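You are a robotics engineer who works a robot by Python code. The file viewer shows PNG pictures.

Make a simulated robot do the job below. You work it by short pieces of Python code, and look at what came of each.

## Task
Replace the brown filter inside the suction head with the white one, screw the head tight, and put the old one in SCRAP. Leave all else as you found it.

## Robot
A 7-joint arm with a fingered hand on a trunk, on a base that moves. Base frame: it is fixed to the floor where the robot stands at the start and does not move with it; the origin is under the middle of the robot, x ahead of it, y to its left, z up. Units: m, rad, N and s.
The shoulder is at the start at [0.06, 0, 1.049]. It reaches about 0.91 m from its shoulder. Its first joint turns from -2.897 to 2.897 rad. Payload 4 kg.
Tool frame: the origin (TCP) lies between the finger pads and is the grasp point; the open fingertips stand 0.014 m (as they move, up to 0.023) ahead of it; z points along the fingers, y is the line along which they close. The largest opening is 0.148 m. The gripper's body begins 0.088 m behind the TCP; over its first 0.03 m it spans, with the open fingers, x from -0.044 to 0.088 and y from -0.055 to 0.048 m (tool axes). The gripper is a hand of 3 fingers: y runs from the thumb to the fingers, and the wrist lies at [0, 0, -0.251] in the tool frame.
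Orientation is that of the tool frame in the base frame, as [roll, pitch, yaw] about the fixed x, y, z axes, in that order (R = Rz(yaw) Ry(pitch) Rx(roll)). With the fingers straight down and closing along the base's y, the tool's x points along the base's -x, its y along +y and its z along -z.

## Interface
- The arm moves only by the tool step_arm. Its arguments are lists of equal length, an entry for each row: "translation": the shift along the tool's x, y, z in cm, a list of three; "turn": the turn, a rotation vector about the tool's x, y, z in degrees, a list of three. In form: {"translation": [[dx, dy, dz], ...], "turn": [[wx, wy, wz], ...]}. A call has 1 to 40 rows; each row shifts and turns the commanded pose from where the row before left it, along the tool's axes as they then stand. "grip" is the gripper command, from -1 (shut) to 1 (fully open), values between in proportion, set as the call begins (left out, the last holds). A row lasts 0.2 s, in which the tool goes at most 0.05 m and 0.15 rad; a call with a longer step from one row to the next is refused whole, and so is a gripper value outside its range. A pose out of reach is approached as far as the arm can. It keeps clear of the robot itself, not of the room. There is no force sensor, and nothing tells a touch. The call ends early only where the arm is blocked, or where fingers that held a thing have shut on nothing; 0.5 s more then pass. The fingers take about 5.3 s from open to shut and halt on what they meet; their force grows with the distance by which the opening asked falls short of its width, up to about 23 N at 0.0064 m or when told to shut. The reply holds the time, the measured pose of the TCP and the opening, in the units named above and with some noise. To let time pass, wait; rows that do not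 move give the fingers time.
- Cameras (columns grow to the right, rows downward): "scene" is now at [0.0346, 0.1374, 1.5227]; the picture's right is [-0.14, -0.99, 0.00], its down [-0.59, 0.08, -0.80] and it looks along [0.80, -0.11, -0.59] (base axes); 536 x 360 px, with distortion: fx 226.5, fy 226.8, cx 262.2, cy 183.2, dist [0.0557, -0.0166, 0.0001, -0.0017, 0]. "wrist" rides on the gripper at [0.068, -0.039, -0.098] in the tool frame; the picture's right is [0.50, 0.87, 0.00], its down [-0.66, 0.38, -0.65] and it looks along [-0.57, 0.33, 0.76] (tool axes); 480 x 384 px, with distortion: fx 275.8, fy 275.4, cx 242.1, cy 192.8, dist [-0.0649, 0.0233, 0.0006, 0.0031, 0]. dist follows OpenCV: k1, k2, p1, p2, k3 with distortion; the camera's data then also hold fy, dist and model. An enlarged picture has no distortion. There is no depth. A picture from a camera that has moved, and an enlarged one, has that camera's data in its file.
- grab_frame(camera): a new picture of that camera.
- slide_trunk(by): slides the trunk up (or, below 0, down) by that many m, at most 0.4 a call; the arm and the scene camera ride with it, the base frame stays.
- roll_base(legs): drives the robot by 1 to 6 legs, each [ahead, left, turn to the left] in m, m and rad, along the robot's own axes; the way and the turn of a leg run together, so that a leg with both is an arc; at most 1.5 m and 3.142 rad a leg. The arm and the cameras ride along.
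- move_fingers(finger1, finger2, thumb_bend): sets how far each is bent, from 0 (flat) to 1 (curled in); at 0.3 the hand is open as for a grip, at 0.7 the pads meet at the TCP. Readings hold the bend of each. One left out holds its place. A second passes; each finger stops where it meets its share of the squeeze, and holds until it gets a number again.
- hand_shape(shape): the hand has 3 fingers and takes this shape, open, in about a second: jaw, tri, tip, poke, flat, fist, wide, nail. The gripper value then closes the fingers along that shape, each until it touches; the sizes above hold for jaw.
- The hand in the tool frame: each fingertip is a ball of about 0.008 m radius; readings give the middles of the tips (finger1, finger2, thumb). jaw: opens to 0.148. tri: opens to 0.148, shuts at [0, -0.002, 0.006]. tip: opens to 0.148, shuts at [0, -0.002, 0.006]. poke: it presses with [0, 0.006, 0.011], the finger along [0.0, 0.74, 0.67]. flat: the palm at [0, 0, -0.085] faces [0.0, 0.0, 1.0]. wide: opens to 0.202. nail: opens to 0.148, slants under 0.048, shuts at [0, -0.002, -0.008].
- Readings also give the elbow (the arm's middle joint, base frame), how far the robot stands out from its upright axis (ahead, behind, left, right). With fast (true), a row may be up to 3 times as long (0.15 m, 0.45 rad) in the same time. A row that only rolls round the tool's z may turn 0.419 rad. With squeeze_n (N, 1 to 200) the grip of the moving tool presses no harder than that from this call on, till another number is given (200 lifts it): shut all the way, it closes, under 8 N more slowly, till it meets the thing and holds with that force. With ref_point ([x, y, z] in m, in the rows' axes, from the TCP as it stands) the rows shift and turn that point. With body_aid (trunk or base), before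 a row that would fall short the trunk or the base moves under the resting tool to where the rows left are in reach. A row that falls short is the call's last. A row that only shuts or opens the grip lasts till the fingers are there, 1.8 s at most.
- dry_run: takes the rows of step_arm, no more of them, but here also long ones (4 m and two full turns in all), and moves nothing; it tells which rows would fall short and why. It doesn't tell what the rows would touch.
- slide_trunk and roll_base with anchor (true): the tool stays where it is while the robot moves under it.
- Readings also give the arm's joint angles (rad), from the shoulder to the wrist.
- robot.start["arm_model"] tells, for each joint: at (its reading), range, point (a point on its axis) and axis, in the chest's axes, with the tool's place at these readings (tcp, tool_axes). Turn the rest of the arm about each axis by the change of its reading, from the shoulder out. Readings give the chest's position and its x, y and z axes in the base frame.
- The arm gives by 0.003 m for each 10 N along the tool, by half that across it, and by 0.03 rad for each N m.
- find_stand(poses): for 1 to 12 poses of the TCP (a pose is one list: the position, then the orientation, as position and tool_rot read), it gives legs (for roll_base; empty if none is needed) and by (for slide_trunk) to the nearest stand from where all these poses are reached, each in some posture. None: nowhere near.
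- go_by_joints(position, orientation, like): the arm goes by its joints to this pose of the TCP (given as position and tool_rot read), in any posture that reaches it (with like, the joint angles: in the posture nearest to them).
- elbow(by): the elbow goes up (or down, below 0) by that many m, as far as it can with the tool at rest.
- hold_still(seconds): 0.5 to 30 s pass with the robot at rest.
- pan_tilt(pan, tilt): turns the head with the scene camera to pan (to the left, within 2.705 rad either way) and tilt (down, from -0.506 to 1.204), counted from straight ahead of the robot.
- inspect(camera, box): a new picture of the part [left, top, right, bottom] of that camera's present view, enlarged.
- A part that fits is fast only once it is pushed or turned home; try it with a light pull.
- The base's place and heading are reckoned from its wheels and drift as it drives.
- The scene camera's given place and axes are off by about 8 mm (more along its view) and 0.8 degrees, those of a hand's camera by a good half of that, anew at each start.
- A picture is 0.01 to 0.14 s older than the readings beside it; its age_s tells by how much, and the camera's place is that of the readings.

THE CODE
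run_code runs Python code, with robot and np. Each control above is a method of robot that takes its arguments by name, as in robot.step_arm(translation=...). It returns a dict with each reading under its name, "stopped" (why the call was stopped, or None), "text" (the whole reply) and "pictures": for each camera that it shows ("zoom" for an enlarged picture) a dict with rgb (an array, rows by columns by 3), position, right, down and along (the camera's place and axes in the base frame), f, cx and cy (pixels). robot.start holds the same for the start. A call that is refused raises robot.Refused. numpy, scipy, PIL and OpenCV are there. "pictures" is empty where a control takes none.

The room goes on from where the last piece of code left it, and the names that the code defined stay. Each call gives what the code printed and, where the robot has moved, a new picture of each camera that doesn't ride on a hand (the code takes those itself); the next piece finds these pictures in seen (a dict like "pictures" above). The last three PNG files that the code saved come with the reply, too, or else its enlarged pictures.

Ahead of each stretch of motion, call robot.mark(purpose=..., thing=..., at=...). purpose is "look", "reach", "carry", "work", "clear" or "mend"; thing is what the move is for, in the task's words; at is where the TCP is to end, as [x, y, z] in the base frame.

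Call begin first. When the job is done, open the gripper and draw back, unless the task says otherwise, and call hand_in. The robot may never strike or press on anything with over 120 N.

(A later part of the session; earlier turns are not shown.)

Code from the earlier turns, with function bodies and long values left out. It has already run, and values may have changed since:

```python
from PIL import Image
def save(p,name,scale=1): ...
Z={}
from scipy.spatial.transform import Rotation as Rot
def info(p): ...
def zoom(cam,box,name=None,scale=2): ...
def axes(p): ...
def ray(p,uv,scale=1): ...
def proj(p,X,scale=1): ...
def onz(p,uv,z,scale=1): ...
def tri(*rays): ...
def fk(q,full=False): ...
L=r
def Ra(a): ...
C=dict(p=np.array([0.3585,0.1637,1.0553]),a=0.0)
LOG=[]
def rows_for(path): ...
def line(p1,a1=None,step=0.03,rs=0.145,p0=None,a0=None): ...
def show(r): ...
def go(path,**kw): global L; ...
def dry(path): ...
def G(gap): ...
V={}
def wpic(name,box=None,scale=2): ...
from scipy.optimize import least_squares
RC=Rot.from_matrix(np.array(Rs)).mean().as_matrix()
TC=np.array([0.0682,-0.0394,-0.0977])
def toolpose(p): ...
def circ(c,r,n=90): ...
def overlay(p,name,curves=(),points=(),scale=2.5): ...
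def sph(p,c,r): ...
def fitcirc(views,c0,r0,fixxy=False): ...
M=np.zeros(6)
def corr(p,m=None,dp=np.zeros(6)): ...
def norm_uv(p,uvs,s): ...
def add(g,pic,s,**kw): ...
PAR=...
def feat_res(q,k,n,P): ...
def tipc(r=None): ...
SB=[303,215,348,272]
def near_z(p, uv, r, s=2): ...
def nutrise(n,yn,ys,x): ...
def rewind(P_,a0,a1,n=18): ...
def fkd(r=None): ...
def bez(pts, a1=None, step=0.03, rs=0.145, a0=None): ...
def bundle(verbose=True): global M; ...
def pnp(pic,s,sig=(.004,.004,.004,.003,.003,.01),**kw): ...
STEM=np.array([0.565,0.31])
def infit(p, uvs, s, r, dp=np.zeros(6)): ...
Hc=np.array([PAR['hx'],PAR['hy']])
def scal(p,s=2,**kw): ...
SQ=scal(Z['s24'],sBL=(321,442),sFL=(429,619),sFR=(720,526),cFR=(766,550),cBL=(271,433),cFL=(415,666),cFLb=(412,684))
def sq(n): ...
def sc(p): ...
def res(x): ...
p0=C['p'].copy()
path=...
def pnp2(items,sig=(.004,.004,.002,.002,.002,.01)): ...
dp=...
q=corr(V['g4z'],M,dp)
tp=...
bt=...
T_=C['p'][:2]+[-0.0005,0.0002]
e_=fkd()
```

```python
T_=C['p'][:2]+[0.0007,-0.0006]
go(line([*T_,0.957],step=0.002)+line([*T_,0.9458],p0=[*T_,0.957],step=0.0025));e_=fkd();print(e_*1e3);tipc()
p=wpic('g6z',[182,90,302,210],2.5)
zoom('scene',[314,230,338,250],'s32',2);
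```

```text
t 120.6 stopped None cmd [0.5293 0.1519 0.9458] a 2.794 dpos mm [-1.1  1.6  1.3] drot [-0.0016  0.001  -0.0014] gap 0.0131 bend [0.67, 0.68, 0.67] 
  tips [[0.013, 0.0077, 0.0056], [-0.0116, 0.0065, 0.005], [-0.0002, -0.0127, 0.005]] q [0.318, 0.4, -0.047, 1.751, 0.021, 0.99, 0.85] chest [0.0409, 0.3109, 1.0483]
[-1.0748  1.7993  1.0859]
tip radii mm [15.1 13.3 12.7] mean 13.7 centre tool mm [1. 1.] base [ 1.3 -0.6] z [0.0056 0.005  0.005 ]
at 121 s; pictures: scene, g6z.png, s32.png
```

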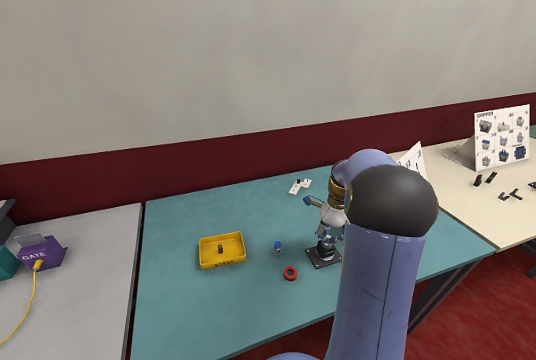

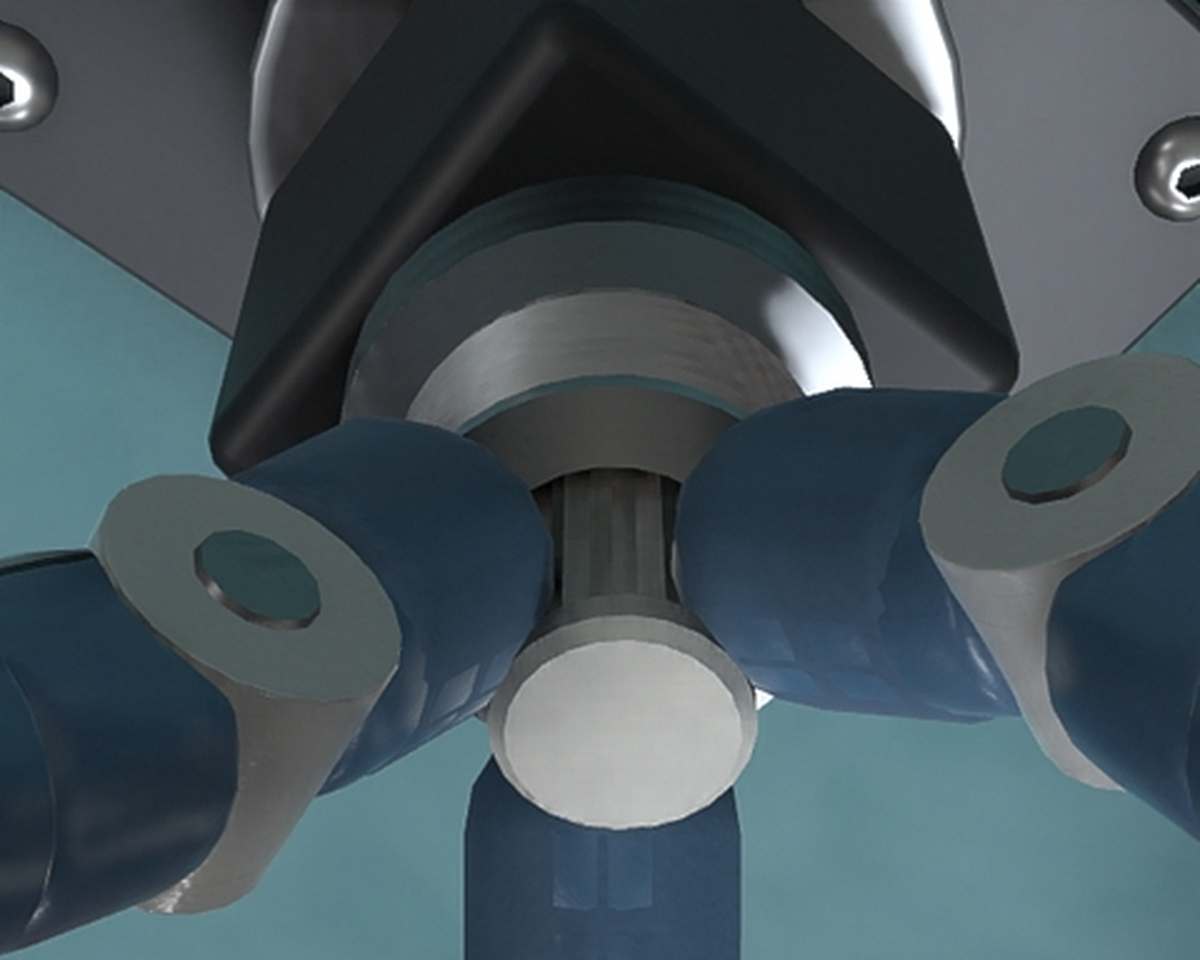

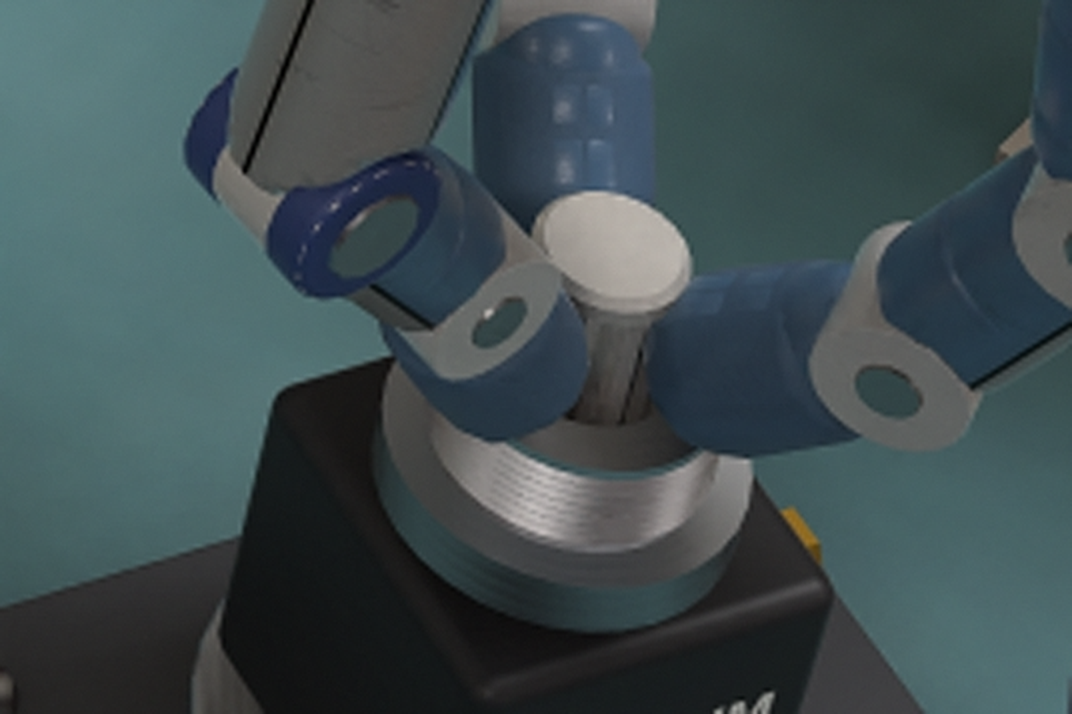

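```python
robot.mark(purpose='clear',thing='white filter',at=[*Hc,0.98])
go([(C['p'],C['a'])],grip=G(0.042));tipc();print(fkd()*1e3)
p=wpic('g7',[120,0,370,290],2.5);p=wpic('g7z',[182,110,302,210],2)
zoom('scene',SB,'s33',2);
A_=np.hstack([Z[n]['rgb'][110:220,220:340] for n in('s24','s33')]);Image.fromarray(A_).resize((1200,550),Image.LANCZOS).save('cmp.png')
```

```text
t 122.0 stopped None cmd [0.5293 0.1519 0.9458] a 2.794 dpos mm [-1.   1.6  1.3] drot [-0.0016  0.001  -0.0014] gap 0.0413 bend [0.59, 0.59, 0.58] 
  tips [[0.0241, 0.014, 0.0057], [-0.0244, 0.0141, 0.0059], [-0.0001, -0.0285, 0.0059]] q [0.318, 0.4, -0.047, 1.751, 0.021, 0.988, 0.85] chest [0.0409, 0.311, 1.0483]
tip radii mm [27.9 28.2 28.5] mean 28.2 centre tool mm [-0.2 -0.3] base [-0.3  0.2] z [0.0057 0.0059 0.0059]
[-0.6073  1.7181  1.0866]
at 122 s; pictures: scene, g7z.png, s33.png, cmp.png
```

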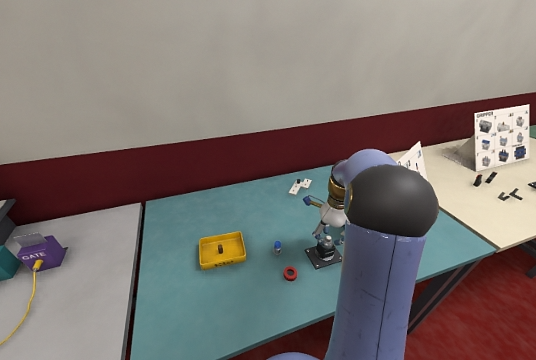

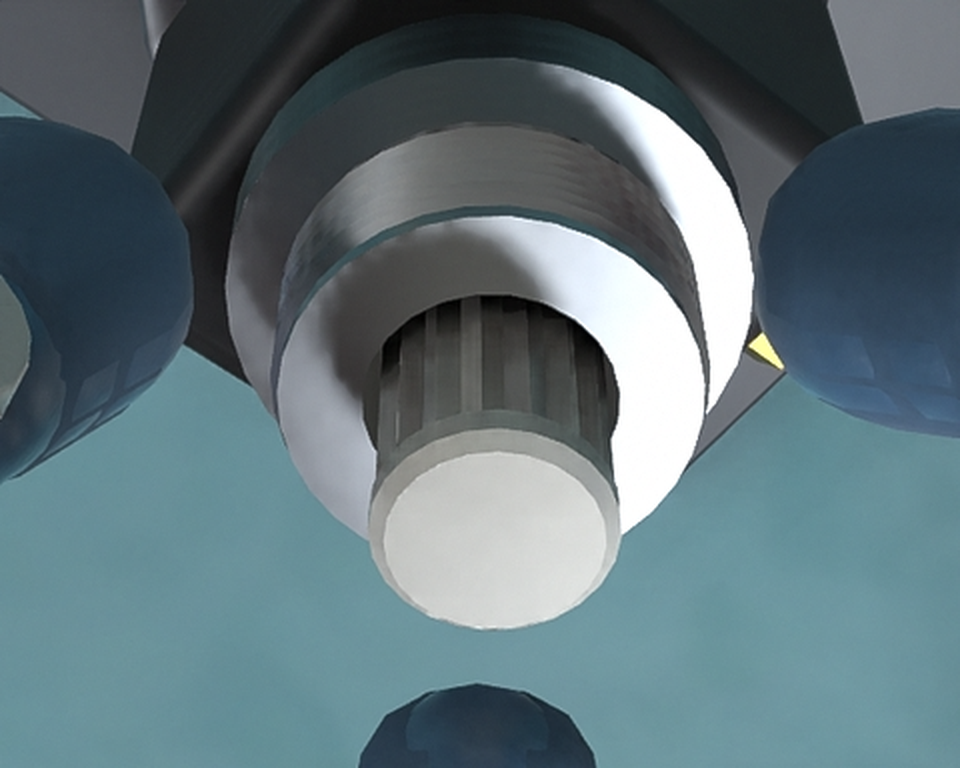

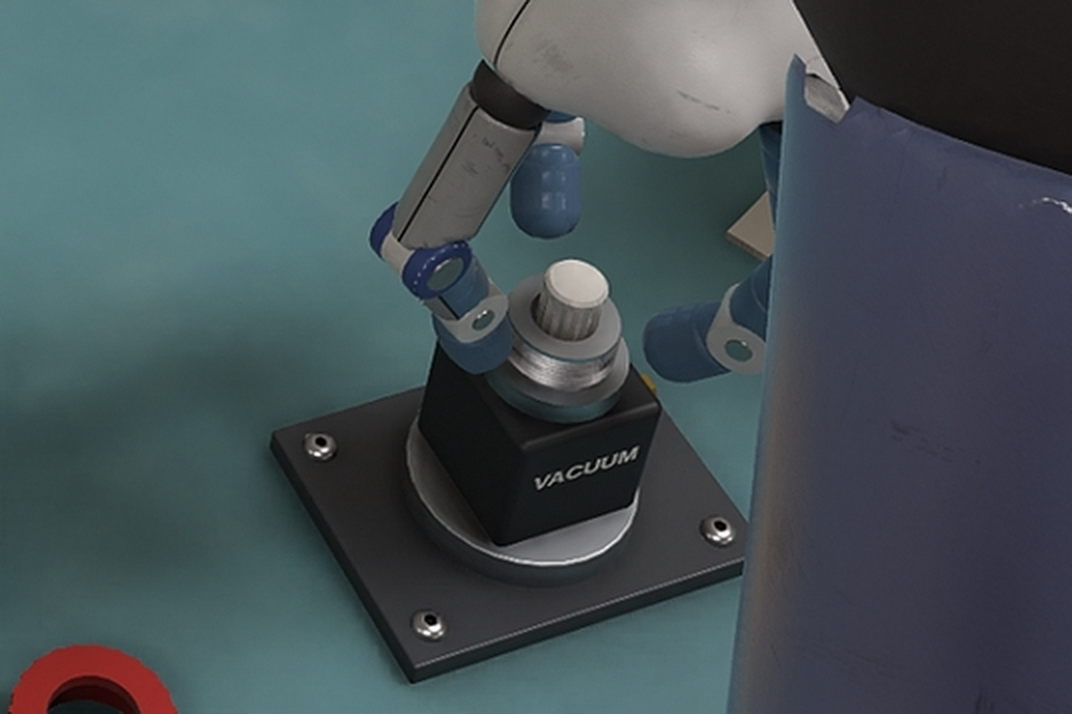

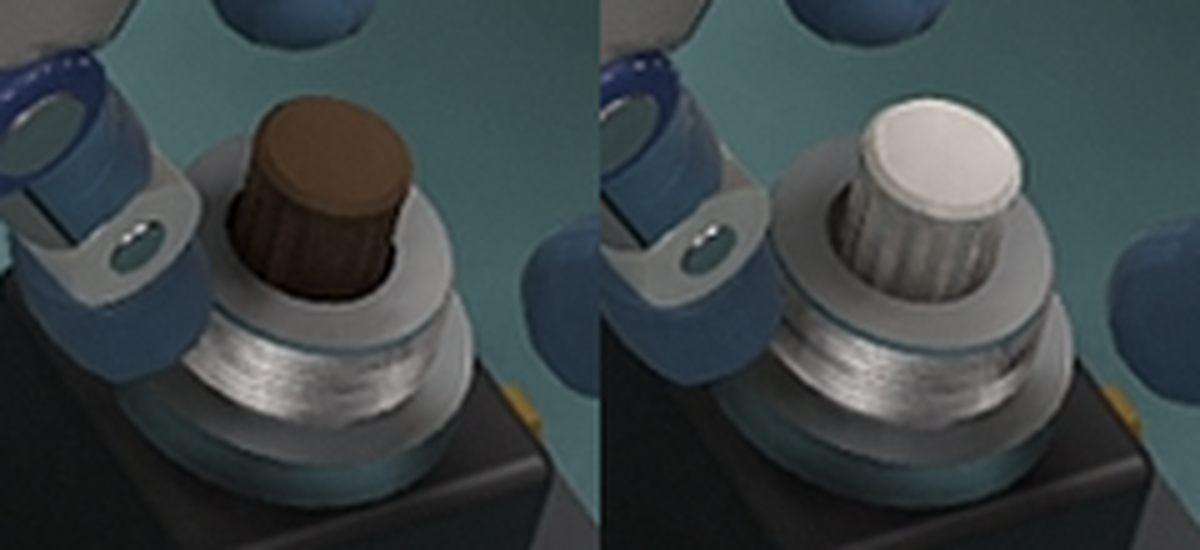

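```python
def ell(x0,x1,y0,y1):
    th=np.arange(8)*np.pi/4;return [((x0+x1)/2+(x1-x0)/2*np.cos(t),(y0+y1)/2+(y1-y0)/2*np.sin(t)) for t in th]
o_=infit(V['stem_tab'],ell(514,689,640,763),2.5,PAR['cup_r']);print(o_)
def onlevel(p,uvs,s,z):
    q=corr(p);X=np.array([onz(q,uv,z,s)[:2] for uv in uvs])
    o=least_squares(lambda x:(np.linalg.norm(X-x[:2],axis=1)-x[2])*1e3,np.r_[X.mean(0),0.01],x_scale=1e-3);return o.x[:2]-p['cp'][:2],o.x[2]
o_=onlevel(V['stem_tab'],ell(514,689,640,763),2.5,0.8953-0.001);print(o_)
T_=STEM+[-0.002,0.0005]+o_[0]
robot.mark(purpose='reach',thing='cup stem of the suction head',at=[*T_,0.8715])
p0=C['p'].copy()
path=bez([p0,[*p0[:2],1.0],[*p0[:2],1.0],[*T_,0.99],[*T_,0.96],[*T_,0.8715]],step=0.03)
print(np.array([q[0] for q in path]))
go(path);print(fkd()*1e3)
p=wpic('k1',[120,0,370,290],2.5)
```

```text
(array([ 0.0013, -0.0002,  0.0219]), array([ 0.08,  0.06, -0.09, -0.05,  0.09,  0.05, -0.08, -0.06]))
(array([0.0021, 0.0007]), np.float64(0.01104247241000979))
[[0.5293 0.1521 0.9573]
 [0.5307 0.1584 0.9788]
 [0.5365 0.1839 0.9889]
 [0.5427 0.2119 0.9883]
 [0.5489 0.2394 0.983 ]
 [0.5548 0.2657 0.9733]
 [0.56   0.2889 0.9574]
 [0.5635 0.3044 0.9339]
 [0.5648 0.3103 0.9059]
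 [0.565  0.3111 0.883 ]
 [0.5651 0.3112 0.8715]]
t 124.6 stopped None cmd [0.5651 0.3112 0.8715] a 2.794 dpos mm [-1.1  0.8  0. ] drot [-0.0016  0.001  -0.0014] gap 0.0414 bend [0.59, 0.59, 0.58] 
  tips [[0.0241, 0.014, 0.0057], [-0.0244, 0.0141, 0.0059], [-0.0001, -0.0285, 0.0059]] q [0.012, 0.539, 0.017, 1.794, -0.014, 0.806, 1.236] chest [0.041, 0.311, 1.0483]
[-0.2686  1.5411 -0.6268]
at 125 s; pictures: scene, k1.png
```

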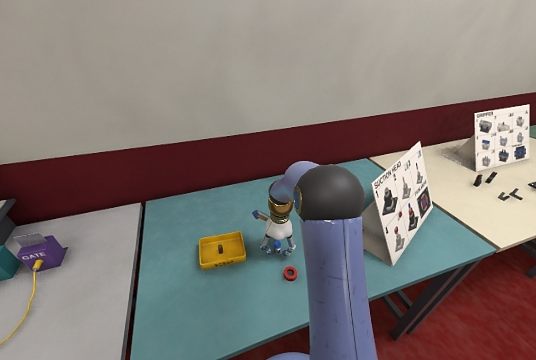

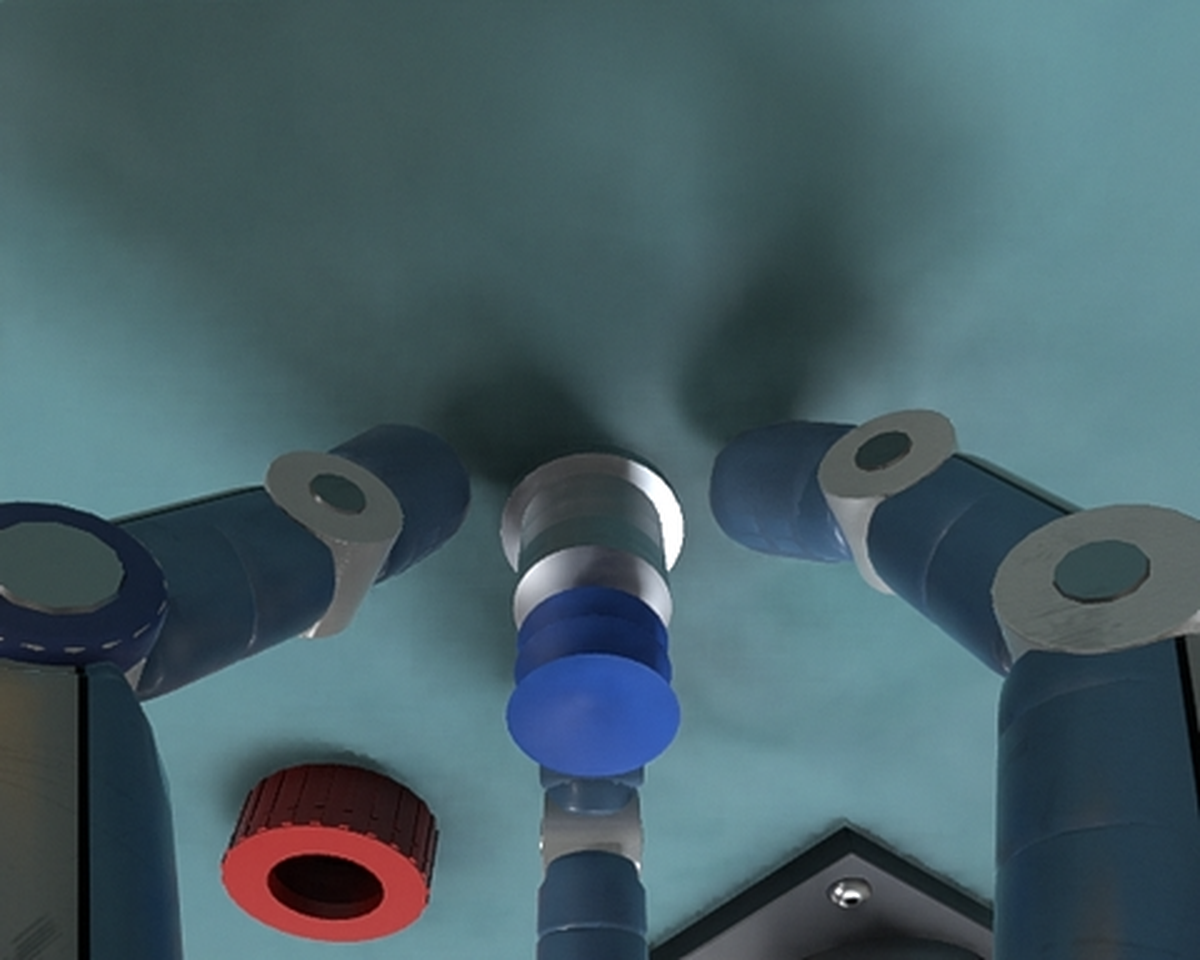

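```python
print(onlevel(V['k1'],ell(506,681,654,777),2.5,0.8953))
go([(C['p'],C['a'])]*2,grip=G(0.015),squeeze_n=14);tipc()
p=wpic('k2',[120,0,370,290],2.5)
assert 0.017<L['finger_gap']<0.03 and not L['stopped']
robot.mark(purpose='carry',thing='cup stem onto the suction head',at=[*Hc,0.953])
T_=Hc+[0.0003,-0.0010]
p0=C['p'].copy()
path=bez([p0,[*p0[:2],0.98],[*p0[:2],1.02],[*T_,1.03],[*T_,1.03],[*T_,0.982]],step=0.03)+line([*T_,0.973],p0=[*T_,0.982],step=0.003)
go(path);tipc();print(fkd()*1e3)
p=wpic('k3',[120,0,370,290],2.5);p=wpic('k3z',[182,90,302,210],2.5)
zoom('scene',[314,226,338,250],'s34',2);
```

```text
(array([ 0.0001, -0.0001]), np.float64(0.01118746749108383))
t 125.8 stopped None cmd [0.5651 0.3112 0.8715] a 2.794 dpos mm [-1.2  0.8  0.4] drot [-0.0016  0.001  -0.0014] gap 0.0224 bend [0.66, 0.67, 0.64] 
  tips [[0.0137, 0.0078, 0.0046], [-0.0143, 0.0079, 0.0054], [-0.0006, -0.0166, 0.0048]] q [0.012, 0.538, 0.017, 1.794, -0.014, 0.806, 1.234] chest [0.041, 0.311, 1.0483]
tip radii mm [15.8 16.3 16.6] mean 16.2 centre tool mm [-0.3 -0.4] base [-0.4  0.2] z [0.0046 0.0054 0.0048]
t 129.2 stopped None cmd [0.5297 0.1516 0.973 ] a 2.794 dpos mm [-0.7  2.9  0.3] drot [-0.0016  0.001  -0.0014] gap 0.0223 bend [0.66, 0.67, 0.64] 
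  tips [[0.0137, 0.0078, 0.0046], [-0.0132, 0.008, 0.004], [-0.0006, -0.0166, 0.0048]] q [0.281, 0.368, -0.093, 1.709, 0.038, 1.063, 0.838] chest [0.041, 0.3109, 1.0483]
tip radii mm [15.8 15.4 16.6] mean 15.9 centre tool mm [ 0.2 -0.7] base [-0.   0.7] z [0.0046 0.004  0.0048]
[-0.409   2.1059  1.2243]
at 129 s; pictures: scene, k3.png, k3z.png, s34.png
```

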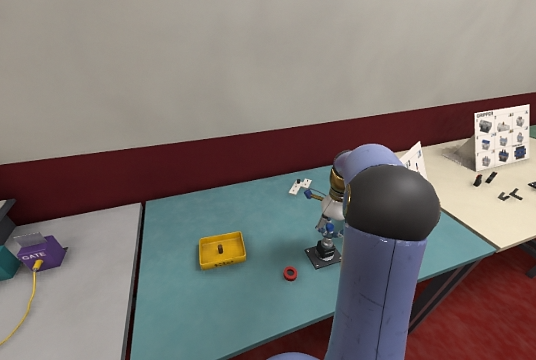

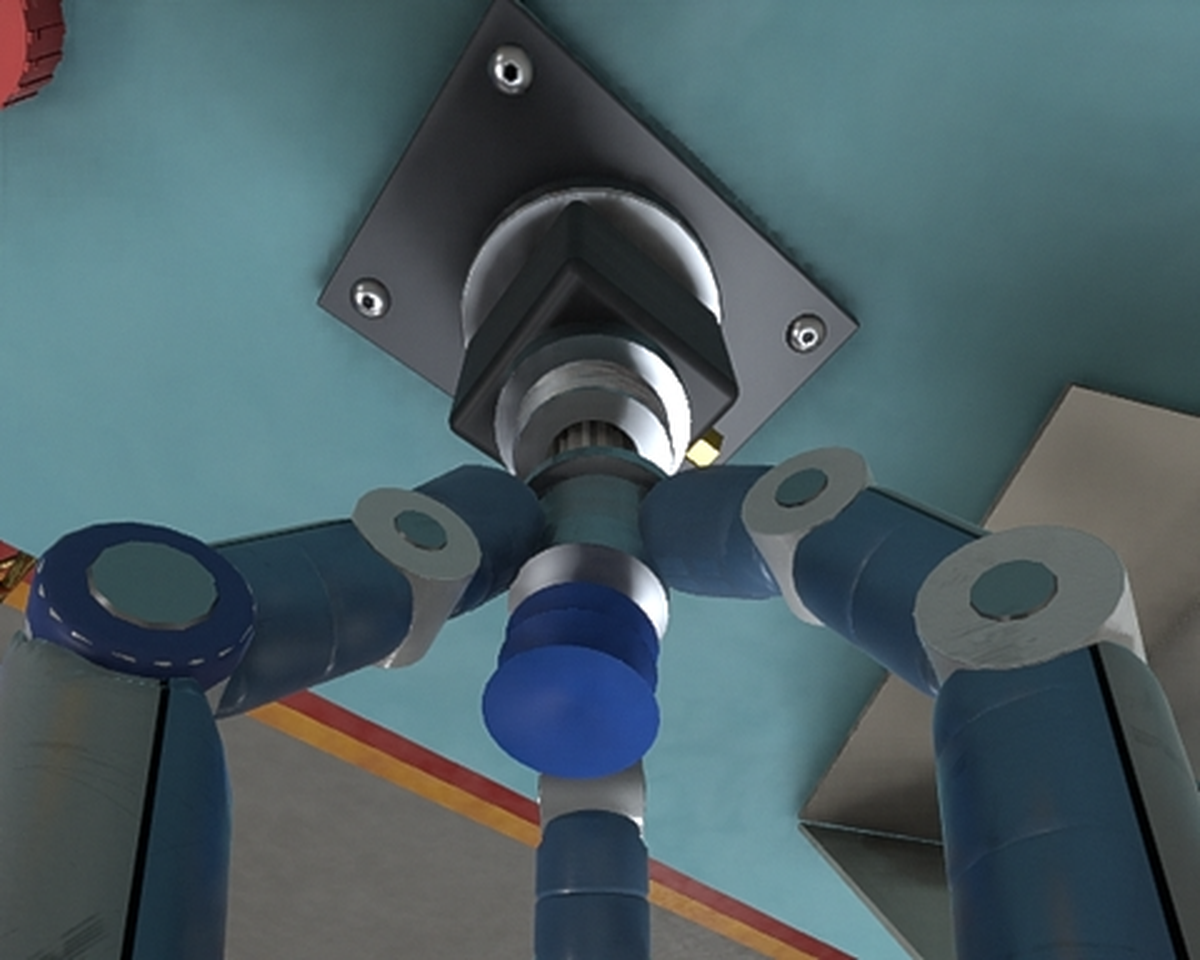

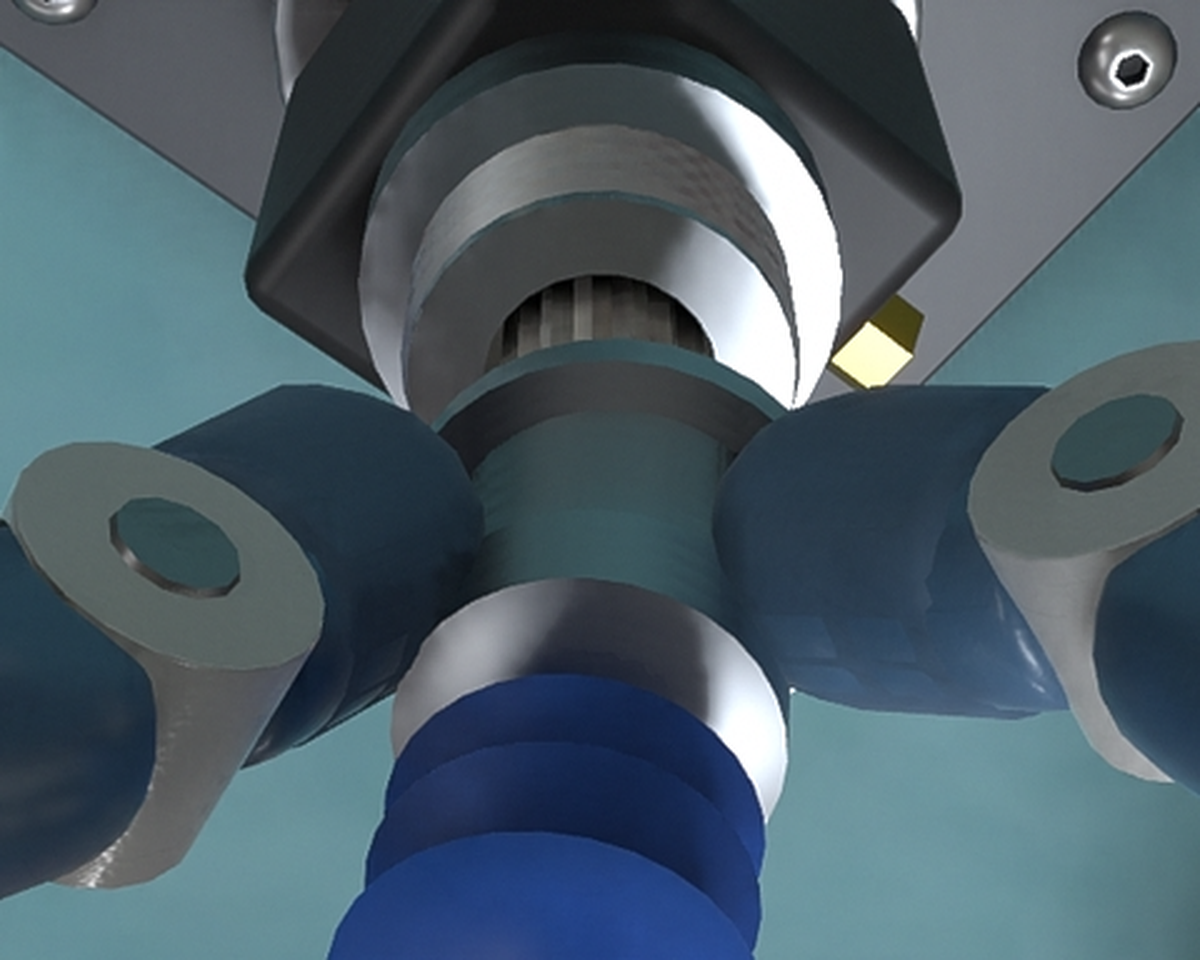

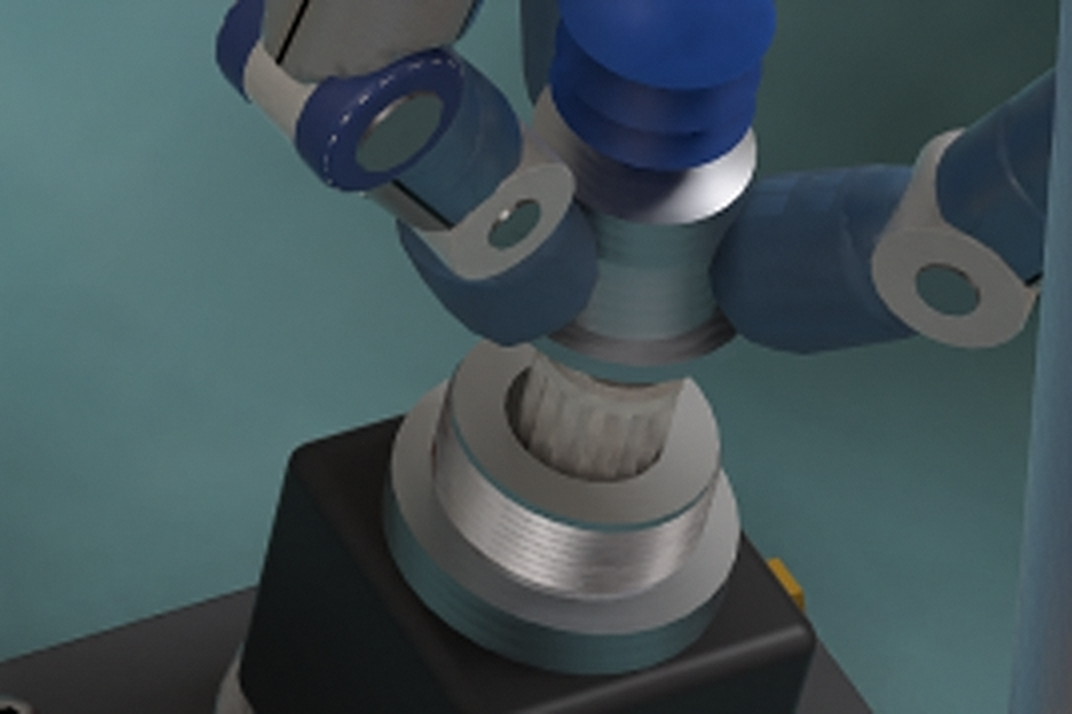

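```python
zoom('scene',SB,'s35',2);save(V['k2'],'k2.png',2.5)
dp=pnp2([('k3',2.5,dict(sBL=(510,72),sBR=(808,336),sFL=(368,301),cBR=(860,324),cFL=(317,302))),('k3z',2.5,dict(bore=[(505,320),(548,287),(602,275),(655,287),(698,320)],neck=[(408,370),(441,281),(515,218),(602,200),(690,218),(763,281),(796,370)]))])
qz=corr(V['k3z'],M,dp);qw=corr(V['k3'],M,dp);qs=sc(Z['s34'])
print('flange on table',onlevel(V['k1'],[(500,527),(520,482),(555,461),(592,455),(630,461),(665,482),(685,527),(675,560),(510,560)],2.5,0.8533))
ST=dict(cup=(0.045,0.0112),top=(0.0231,0.0116),ft=(0.003,0.015),fb=(0.,0.015))
obs=[(qw,2.5,'cup',[(482,703),(505,663),(567,645),(630,667),(660,718),(636,761),(575,778),(510,755)]),
 (qz,2.5,'top',[(392,715),(425,637),(500,590),(580,578),(670,598),(745,652),(787,750)]),
 (qz,2.5,'ft',[(445,428),(520,378),(610,361),(700,379),(765,418)]),
 (qz,2.5,'fb',[(440,411),(520,357),(610,339),(700,353),(780,405)]),
 (qs,2,'top',[(585,206),(620,220),(670,225),(720,209),(750,180),(756,155)]),
 (qs,2,'ft',[(555,342),(600,361),(650,365),(700,357)]),
 (qs,2,'fb',[(545,357),(590,377),(640,384),(680,380)]),
 (qs,2,'cup',[(562,10),(590,58),(640,83),(690,88),(745,66),(775,20)])]
def fitbody(obs,geo,x0):
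    def res(x):
        n=np.array([x[3],x[4],1.]);n/=np.linalg.norm(n);out=[]
        for q,s,k,uvs in obs:
            c_=x[:3]+n*geo[k][0]
            for uv in uvs:
                o,w=ray(q,uv,s);X=o+w*((c_-o)@n)/(w@n);out.append((np.linalg.norm(X-c_)-geo[k][1])*1e3)
        return out
    o=least_squares(res,x0,x_scale=1e-3);print('base',o.x[:3],'off mm',(o.x[:2]-Hc)*1e3,'tilt',o.x[3:],'res',np.round(o.fun,1));return o.x
x1=fitbody(obs,ST,np.r_[Hc,0.952,0,0]);x2=fitbody(obs[:4],ST,np.r_[Hc,0.952,0,0])
# white filter top
q=corr(V['g7z'],M,pnp2([('g7z',2,dict(bore=[(363,400),(381,345),(430,308),(491,295),(552,308),(601,345),(619,400)],neck=[(277,400),(305,308),(380,240),(491,216),(602,240),(677,308),(705,400),(675,488),(306,488)]))],sig=(.003,.003,.0007,.001,.001,.003)))
print(fitcirc([(q,ell(383,607,451,629),2),(SQ,ell(548,606,261,304),2)],np.r_[Hc,0.946],0.007),Hc)
```

```text
true-cmd (mm,mrad) [-0.4  1.5  1.4 -2.9 -0.6 -2.9] sd [0.2 0.2 0.3 1.4 1.4 1.4] rms 0.52
flange on table (array([0.0002, 0.    ]), np.float64(0.014918445127432225))
base [0.5304 0.152  0.9545] off mm [ 1.0409 -0.6106] tilt [-0.0474  0.096 ] res [ 0.1  0.   0.1 -0.  -0.   0.   0.2  0.1  0.   0.2  0.2  0.2  0.2  0.1  0.1 -0.2 -0.1  0.  -0.  -0.2  0.2  0.   0.1  0.2 -0.1  0.2  0.2  0.2  0.1  0.3  0.2
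 -0.2 -0.1 -0.2 -0.   0.   0.1 -0.   0.  -0.6  0.   0.  -0.1 -0.4  0.1]
base [0.5306 0.1522 0.955 ] off mm [ 1.1869 -0.3929] tilt [-0.0438  0.1009] res [-0.  -0.1 -0.  -0.1 -0.  -0.   0.1 -0.  -0.   0.2  0.1  0.1  0.1  0.   0.1 -0.2 -0.1  0.  -0.1 -0.2  0.1  0.   0.1  0.2 -0.1]
true-cmd (mm,mrad) [-1.   0.8  0.7 -1.3 -1.  -2.5] sd [0.2 0.3 0.5 1.  1.  3. ] rms 0.44
(array([0.5285, 0.1514, 0.945 , 0.0073]), array([-0.22, -0.16, -0.15, -0.2 , -0.19, -0.13, -0.14, -0.21,  0.29, -0.75,  0.09,  1.02,  0.31, -0.73,  0.12,  1.05])) [0.5294 0.1526]
at 129 s; pictures: s35.png, k2.png
```

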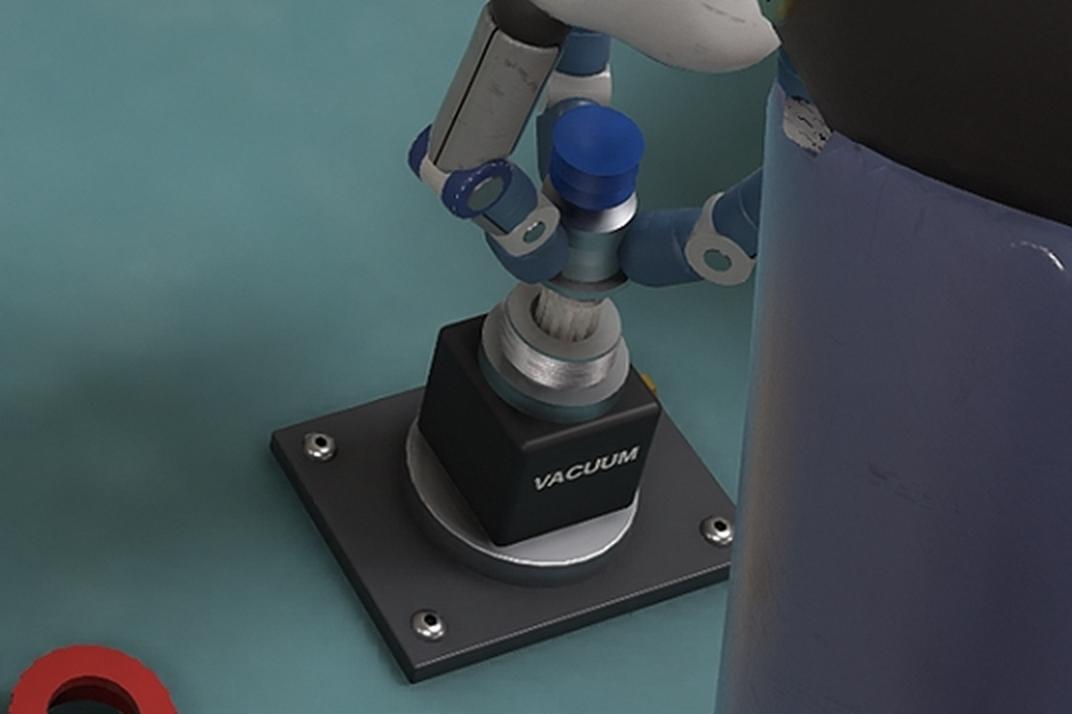

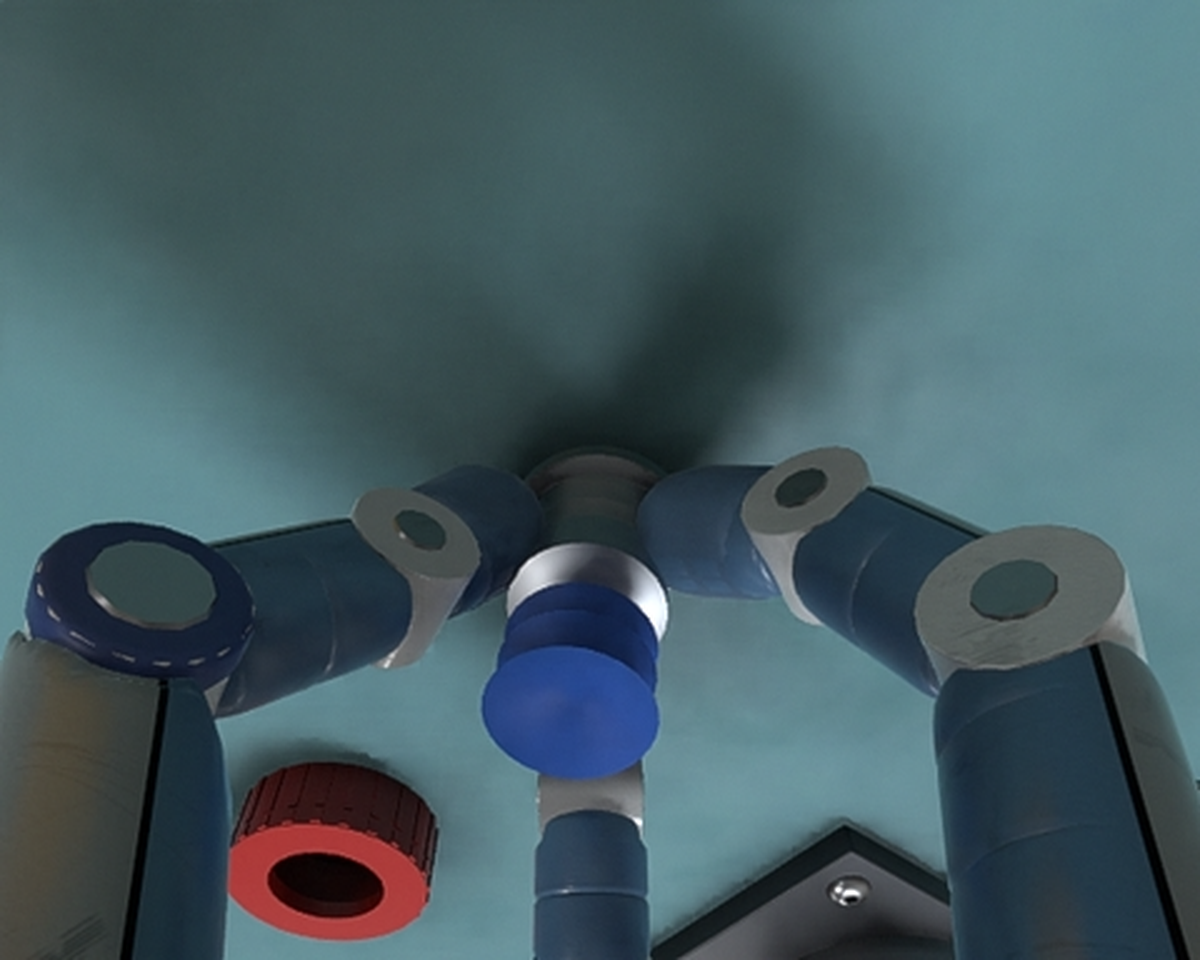

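```python
C['t']=np.zeros(3)
def Rfull(a,t): return Rot.from_rotvec(t).as_matrix()@Ra(a)
def rows_for(path):
    p=C['p'].copy();Rm=Rfull(C['a'],C['t']);T=[];Wv=[]
    for row in path:
        q=np.array(row[0],float);Rn=Rfull(row[1],row[2] if len(row)>2 else C['t'])
        T.append(np.round(Rm.T@(q-p)*100,6).tolist());Wv.append(np.round(np.degrees(Rot.from_matrix(Rm.T@Rn).as_rotvec()),6).tolist());p=q;Rm=Rn
    return T,Wv
def go(path,**kw):
    global L
    T,Wv=rows_for(path)
    r=robot.step_arm(translation=T,turn=Wv,**kw);L=r
    C['p']=np.array(path[-1][0],float);C['a']=path[-1][1]
    if len(path[-1])>2: C['t']=np.array(path[-1][2],float)
    LOG.append((C['p'].copy(),C['a'],{k:v for k,v in r.items() if k!='pictures'}))
    Rm=Rot.from_euler('xyz',r['tool_rot']).as_matrix();e=Rot.from_matrix(Rfull(C['a'],C['t']).T@Rm).as_rotvec()
    print('t',r['clock'],'stopped',r['stopped'],'cmd',C['p'],'a %.3f'%C['a'],'dpos mm',np.round((np.array(r['position'])-C['p'])*1e3,1),'fk',np.round(fkd()*1e3,1),'drot',e,'gap',r['finger_gap'],'q',r['joint angles'])
    if r['stopped']: print(r['text']);raise RuntimeError('stopped')
    return r
_wp=wpic
def wpic(name,box=None,scale=2):
    p=_wp(name,box,scale);p['ct']=C['t'].copy();return p
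def corr(p,m=None,dp=np.zeros(6)):
    m=M if m is None else m
    q=dict(p);Rt=Rot.from_rotvec(dp[3:]).as_matrix()@Rfull(p['ca'],p.get('ct',np.zeros(3)));t=p['cp']+dp[:3]
    A=Rt@RC@Rot.from_rotvec(m[3:]).as_matrix()
    q['position']=t+Rt@(TC+RC@m[:3]);q['right'],q['down'],q['along']=A.T
    return q
def upright(x,dp,target,n=4):
    nn=np.array([x[3],x[4],1.]);nn/=np.linalg.norm(nn);w=np.cross(nn,[0,0,1.]);w*=np.arcsin(np.linalg.norm(w))/np.linalg.norm(w)
    arm=C['p']+dp[:3]-x[:3];out=[]
    for i in range(1,n+1):
        Ri=Rot.from_rotvec(w*i/n);out.append((x[:3]+(np.array(target)-x[:3])*i/n+Ri.apply(arm)-dp[:3],C['a'],(Ri*Rot.from_rotvec(C['t'])).as_rotvec()))
    return out
go(upright(x1,dp,[0.5289,0.1518,0.9495]))
p=wpic('k4',[120,0,370,290],2.5);p=wpic('k4z',[182,90,302,210],2.5)
zoom('scene',[314,226,338,250],'s36',2);
```

```text
t 130.2 stopped None cmd [0.5291 0.1495 0.9681] a 2.794 dpos mm [-0.2  1.4  1.5] fk [-0.5  1.7  1.2] drot [-0.0054  0.0077  0.0004] gap 0.0216 q [0.339, 0.428, -0.079, 1.637, 0.112, 1.155, 0.764]
at 130 s; pictures: scene, k4.png, k4z.png, s36.png
```

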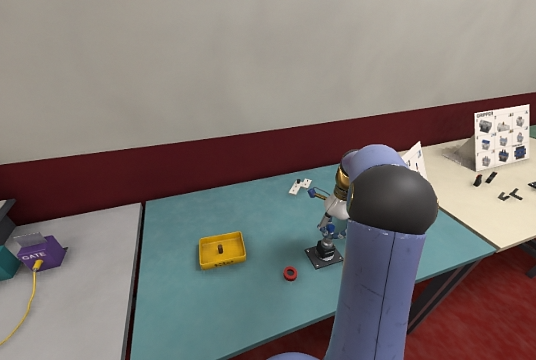

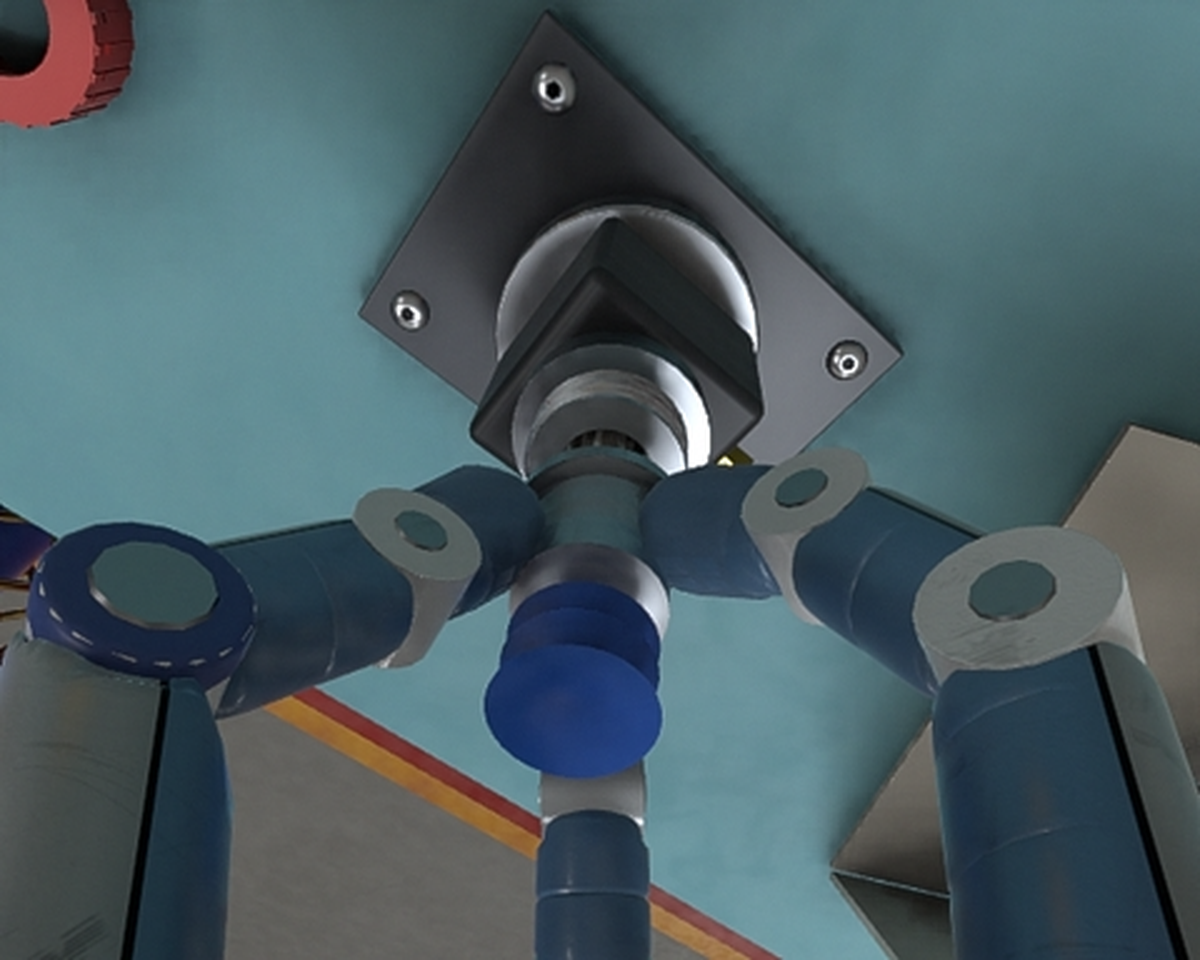

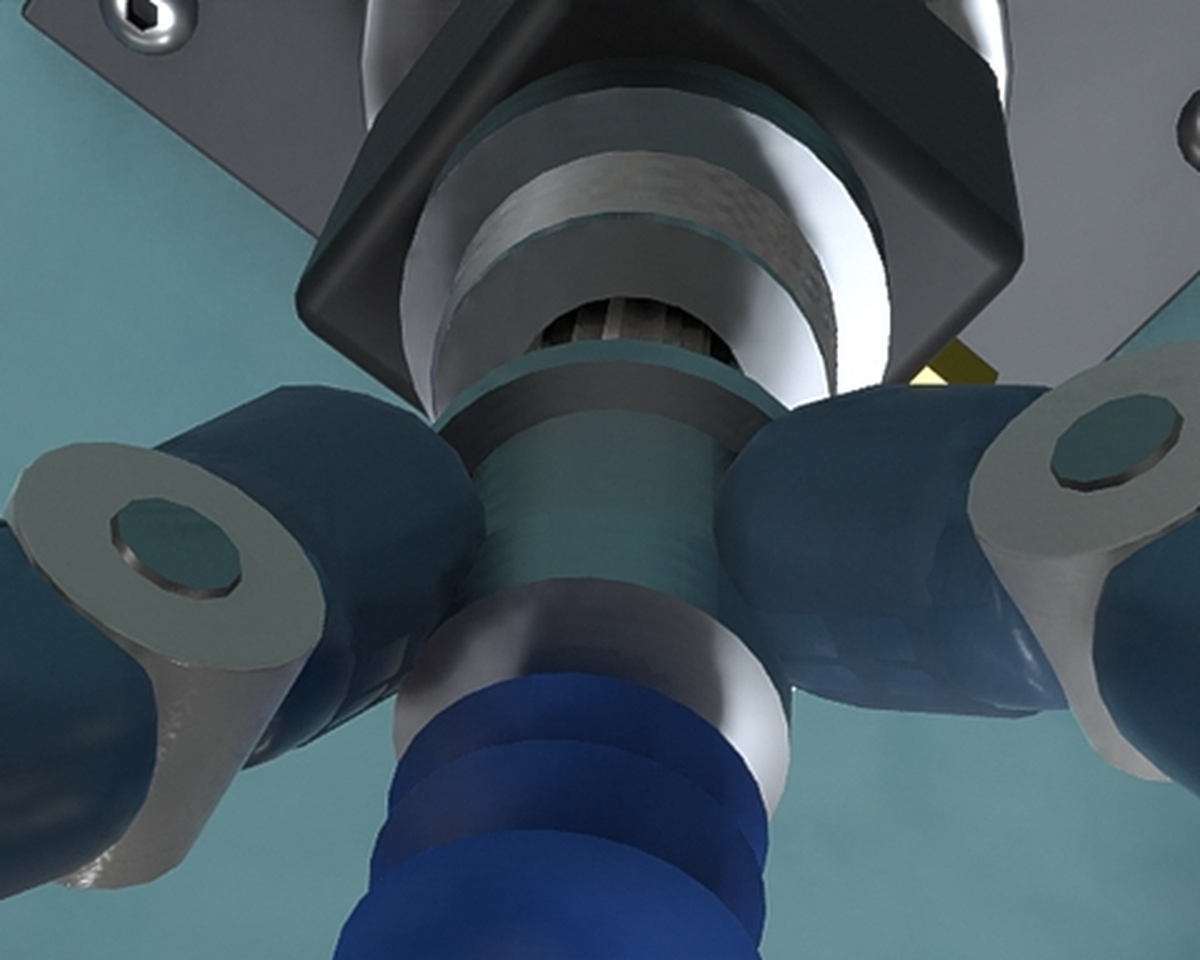

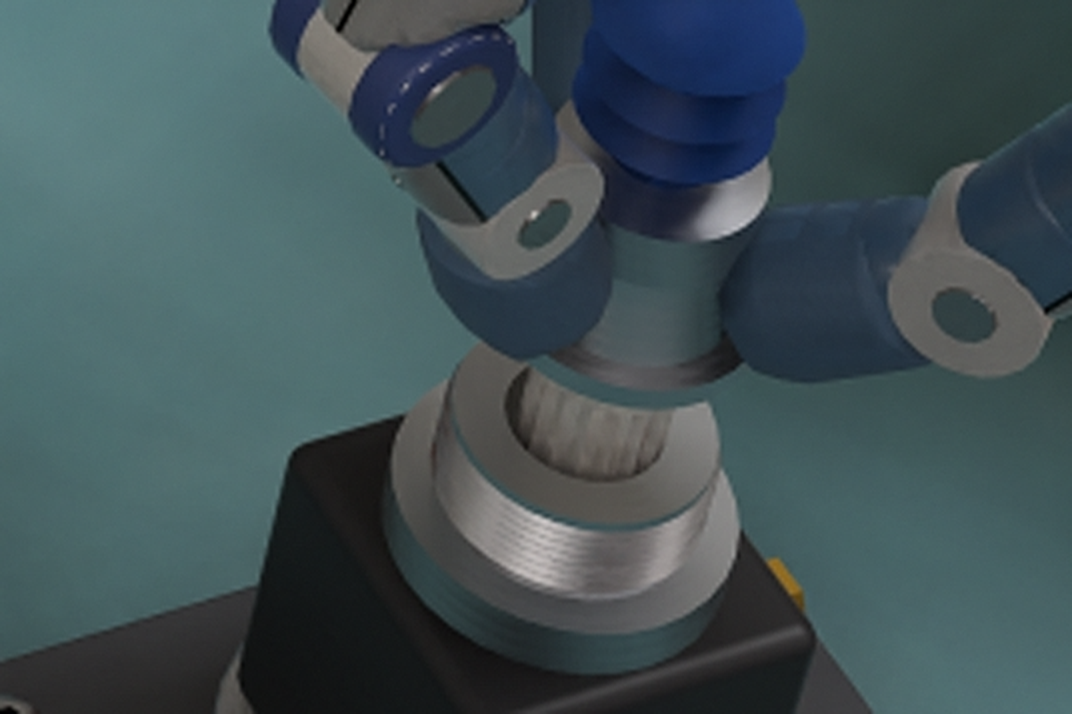

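```python
dp=pnp2([('k4',2.5,dict(sBL=(553,90),sBR=(848,363),sFL=(408,314),cBR=(903,353),cFL=(358,314),cBL=(546,12))),('k4z',2.5,dict(bore=[(535,337),(575,307),(632,297),(685,310),(725,343)],neck=[(436,385),(470,301),(545,239),(635,222),(722,241),(795,305),(830,395)]))],sig=(.004,.004,.002,.008,.008,.01))
qz=corr(V['k4z'],M,dp);qw=corr(V['k4'],M,dp);qs=sc(Z['s36'])
sh=lambda l,dx,dy=0:[(u+dx,v+dy) for u,v in l]
obs2=[(qw,2.5,'cup',sh(obs[0][3],2,-.5)),(qz,2.5,'top',sh(obs[1][3],2,-1)),(qz,2.5,'ft',obs[2][3]),(qz,2.5,'fb',obs[3][3]),
 (qs,2,'top',[(610,222),(645,237),(690,241),(735,229),(765,200),(771,175)]),(qs,2,'ft',[(555,358),(600,382),(650,389),(700,384)]),(qs,2,'fb',[(540,372),(590,399),(650,409),(700,404)]),(qs,2,'cup',[(594,15),(620,62),(670,90),(720,96),(775,76),(804,30)])]
x3=fitbody(obs2,ST,np.r_[Hc,0.95,0,0])
```

```text
true-cmd (mm,mrad) [ 0.1  1.6  2.6 -6.5 -6.  -4.7] sd [0.2 0.2 0.3 1.8 1.9 1.3] rms 0.63
base [0.5295 0.1517 0.9506] off mm [ 0.1338 -0.9538] tilt [-0.0018  0.004 ] res [ 0.1 -0.   0.1 -0.   0.   0.1  0.2  0.1  0.1  0.3  0.3  0.3  0.2  0.1  0.1 -0.1  0.   0.1 -0.  -0.2  0.3  0.1  0.1  0.2 -0.1 -0.   0.2  0.1  0.   0.2  0.4
 -0.5  0.  -0.2 -0.1 -0.2  0.1  0.   0.3 -0.7  0.2  0.3 -0.  -0.6  0.2]
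at 130 s; pictures: none, as the robot has not moved
```

```python
p0=C['p'].copy()
go(line(p0+[-0.0002,0.0002,-0.010],step=0.002))
p=wpic('k5',[120,0,370,290],2.5)
if fkd()[2]<0.0027:
    go(line(p0+[0.0001,0.0008,-0.0192],step=0.002))
p=wpic('k6',[120,0,370,290],2.5);p=wpic('k6z',[182,90,302,210],2.5)
zoom('scene',[314,226,338,250],'s37',2);
```

```text
t 131.7 stopped None cmd [0.5289 0.1497 0.9581] a 2.794 dpos mm [-0.3  0.3  0.3] fk [-0.4  1.3  0.7] drot [-0.0055  0.0035 -0.0012] gap 0.0216 q [0.339, 0.44, -0.079, 1.653, 0.113, 1.127, 0.761]
t 133.2 stopped None cmd [0.5292 0.1503 0.9489] a 2.794 dpos mm [-0.5  2.3  0.9] fk [-0.1  1.4  1.8] drot [-0.0075  0.0035 -0.0012] gap 0.0224 q [0.337, 0.45, -0.079, 1.665, 0.115, 1.103, 0.759]
at 133 s; pictures: scene, k6.png, k6z.png, s37.png
```

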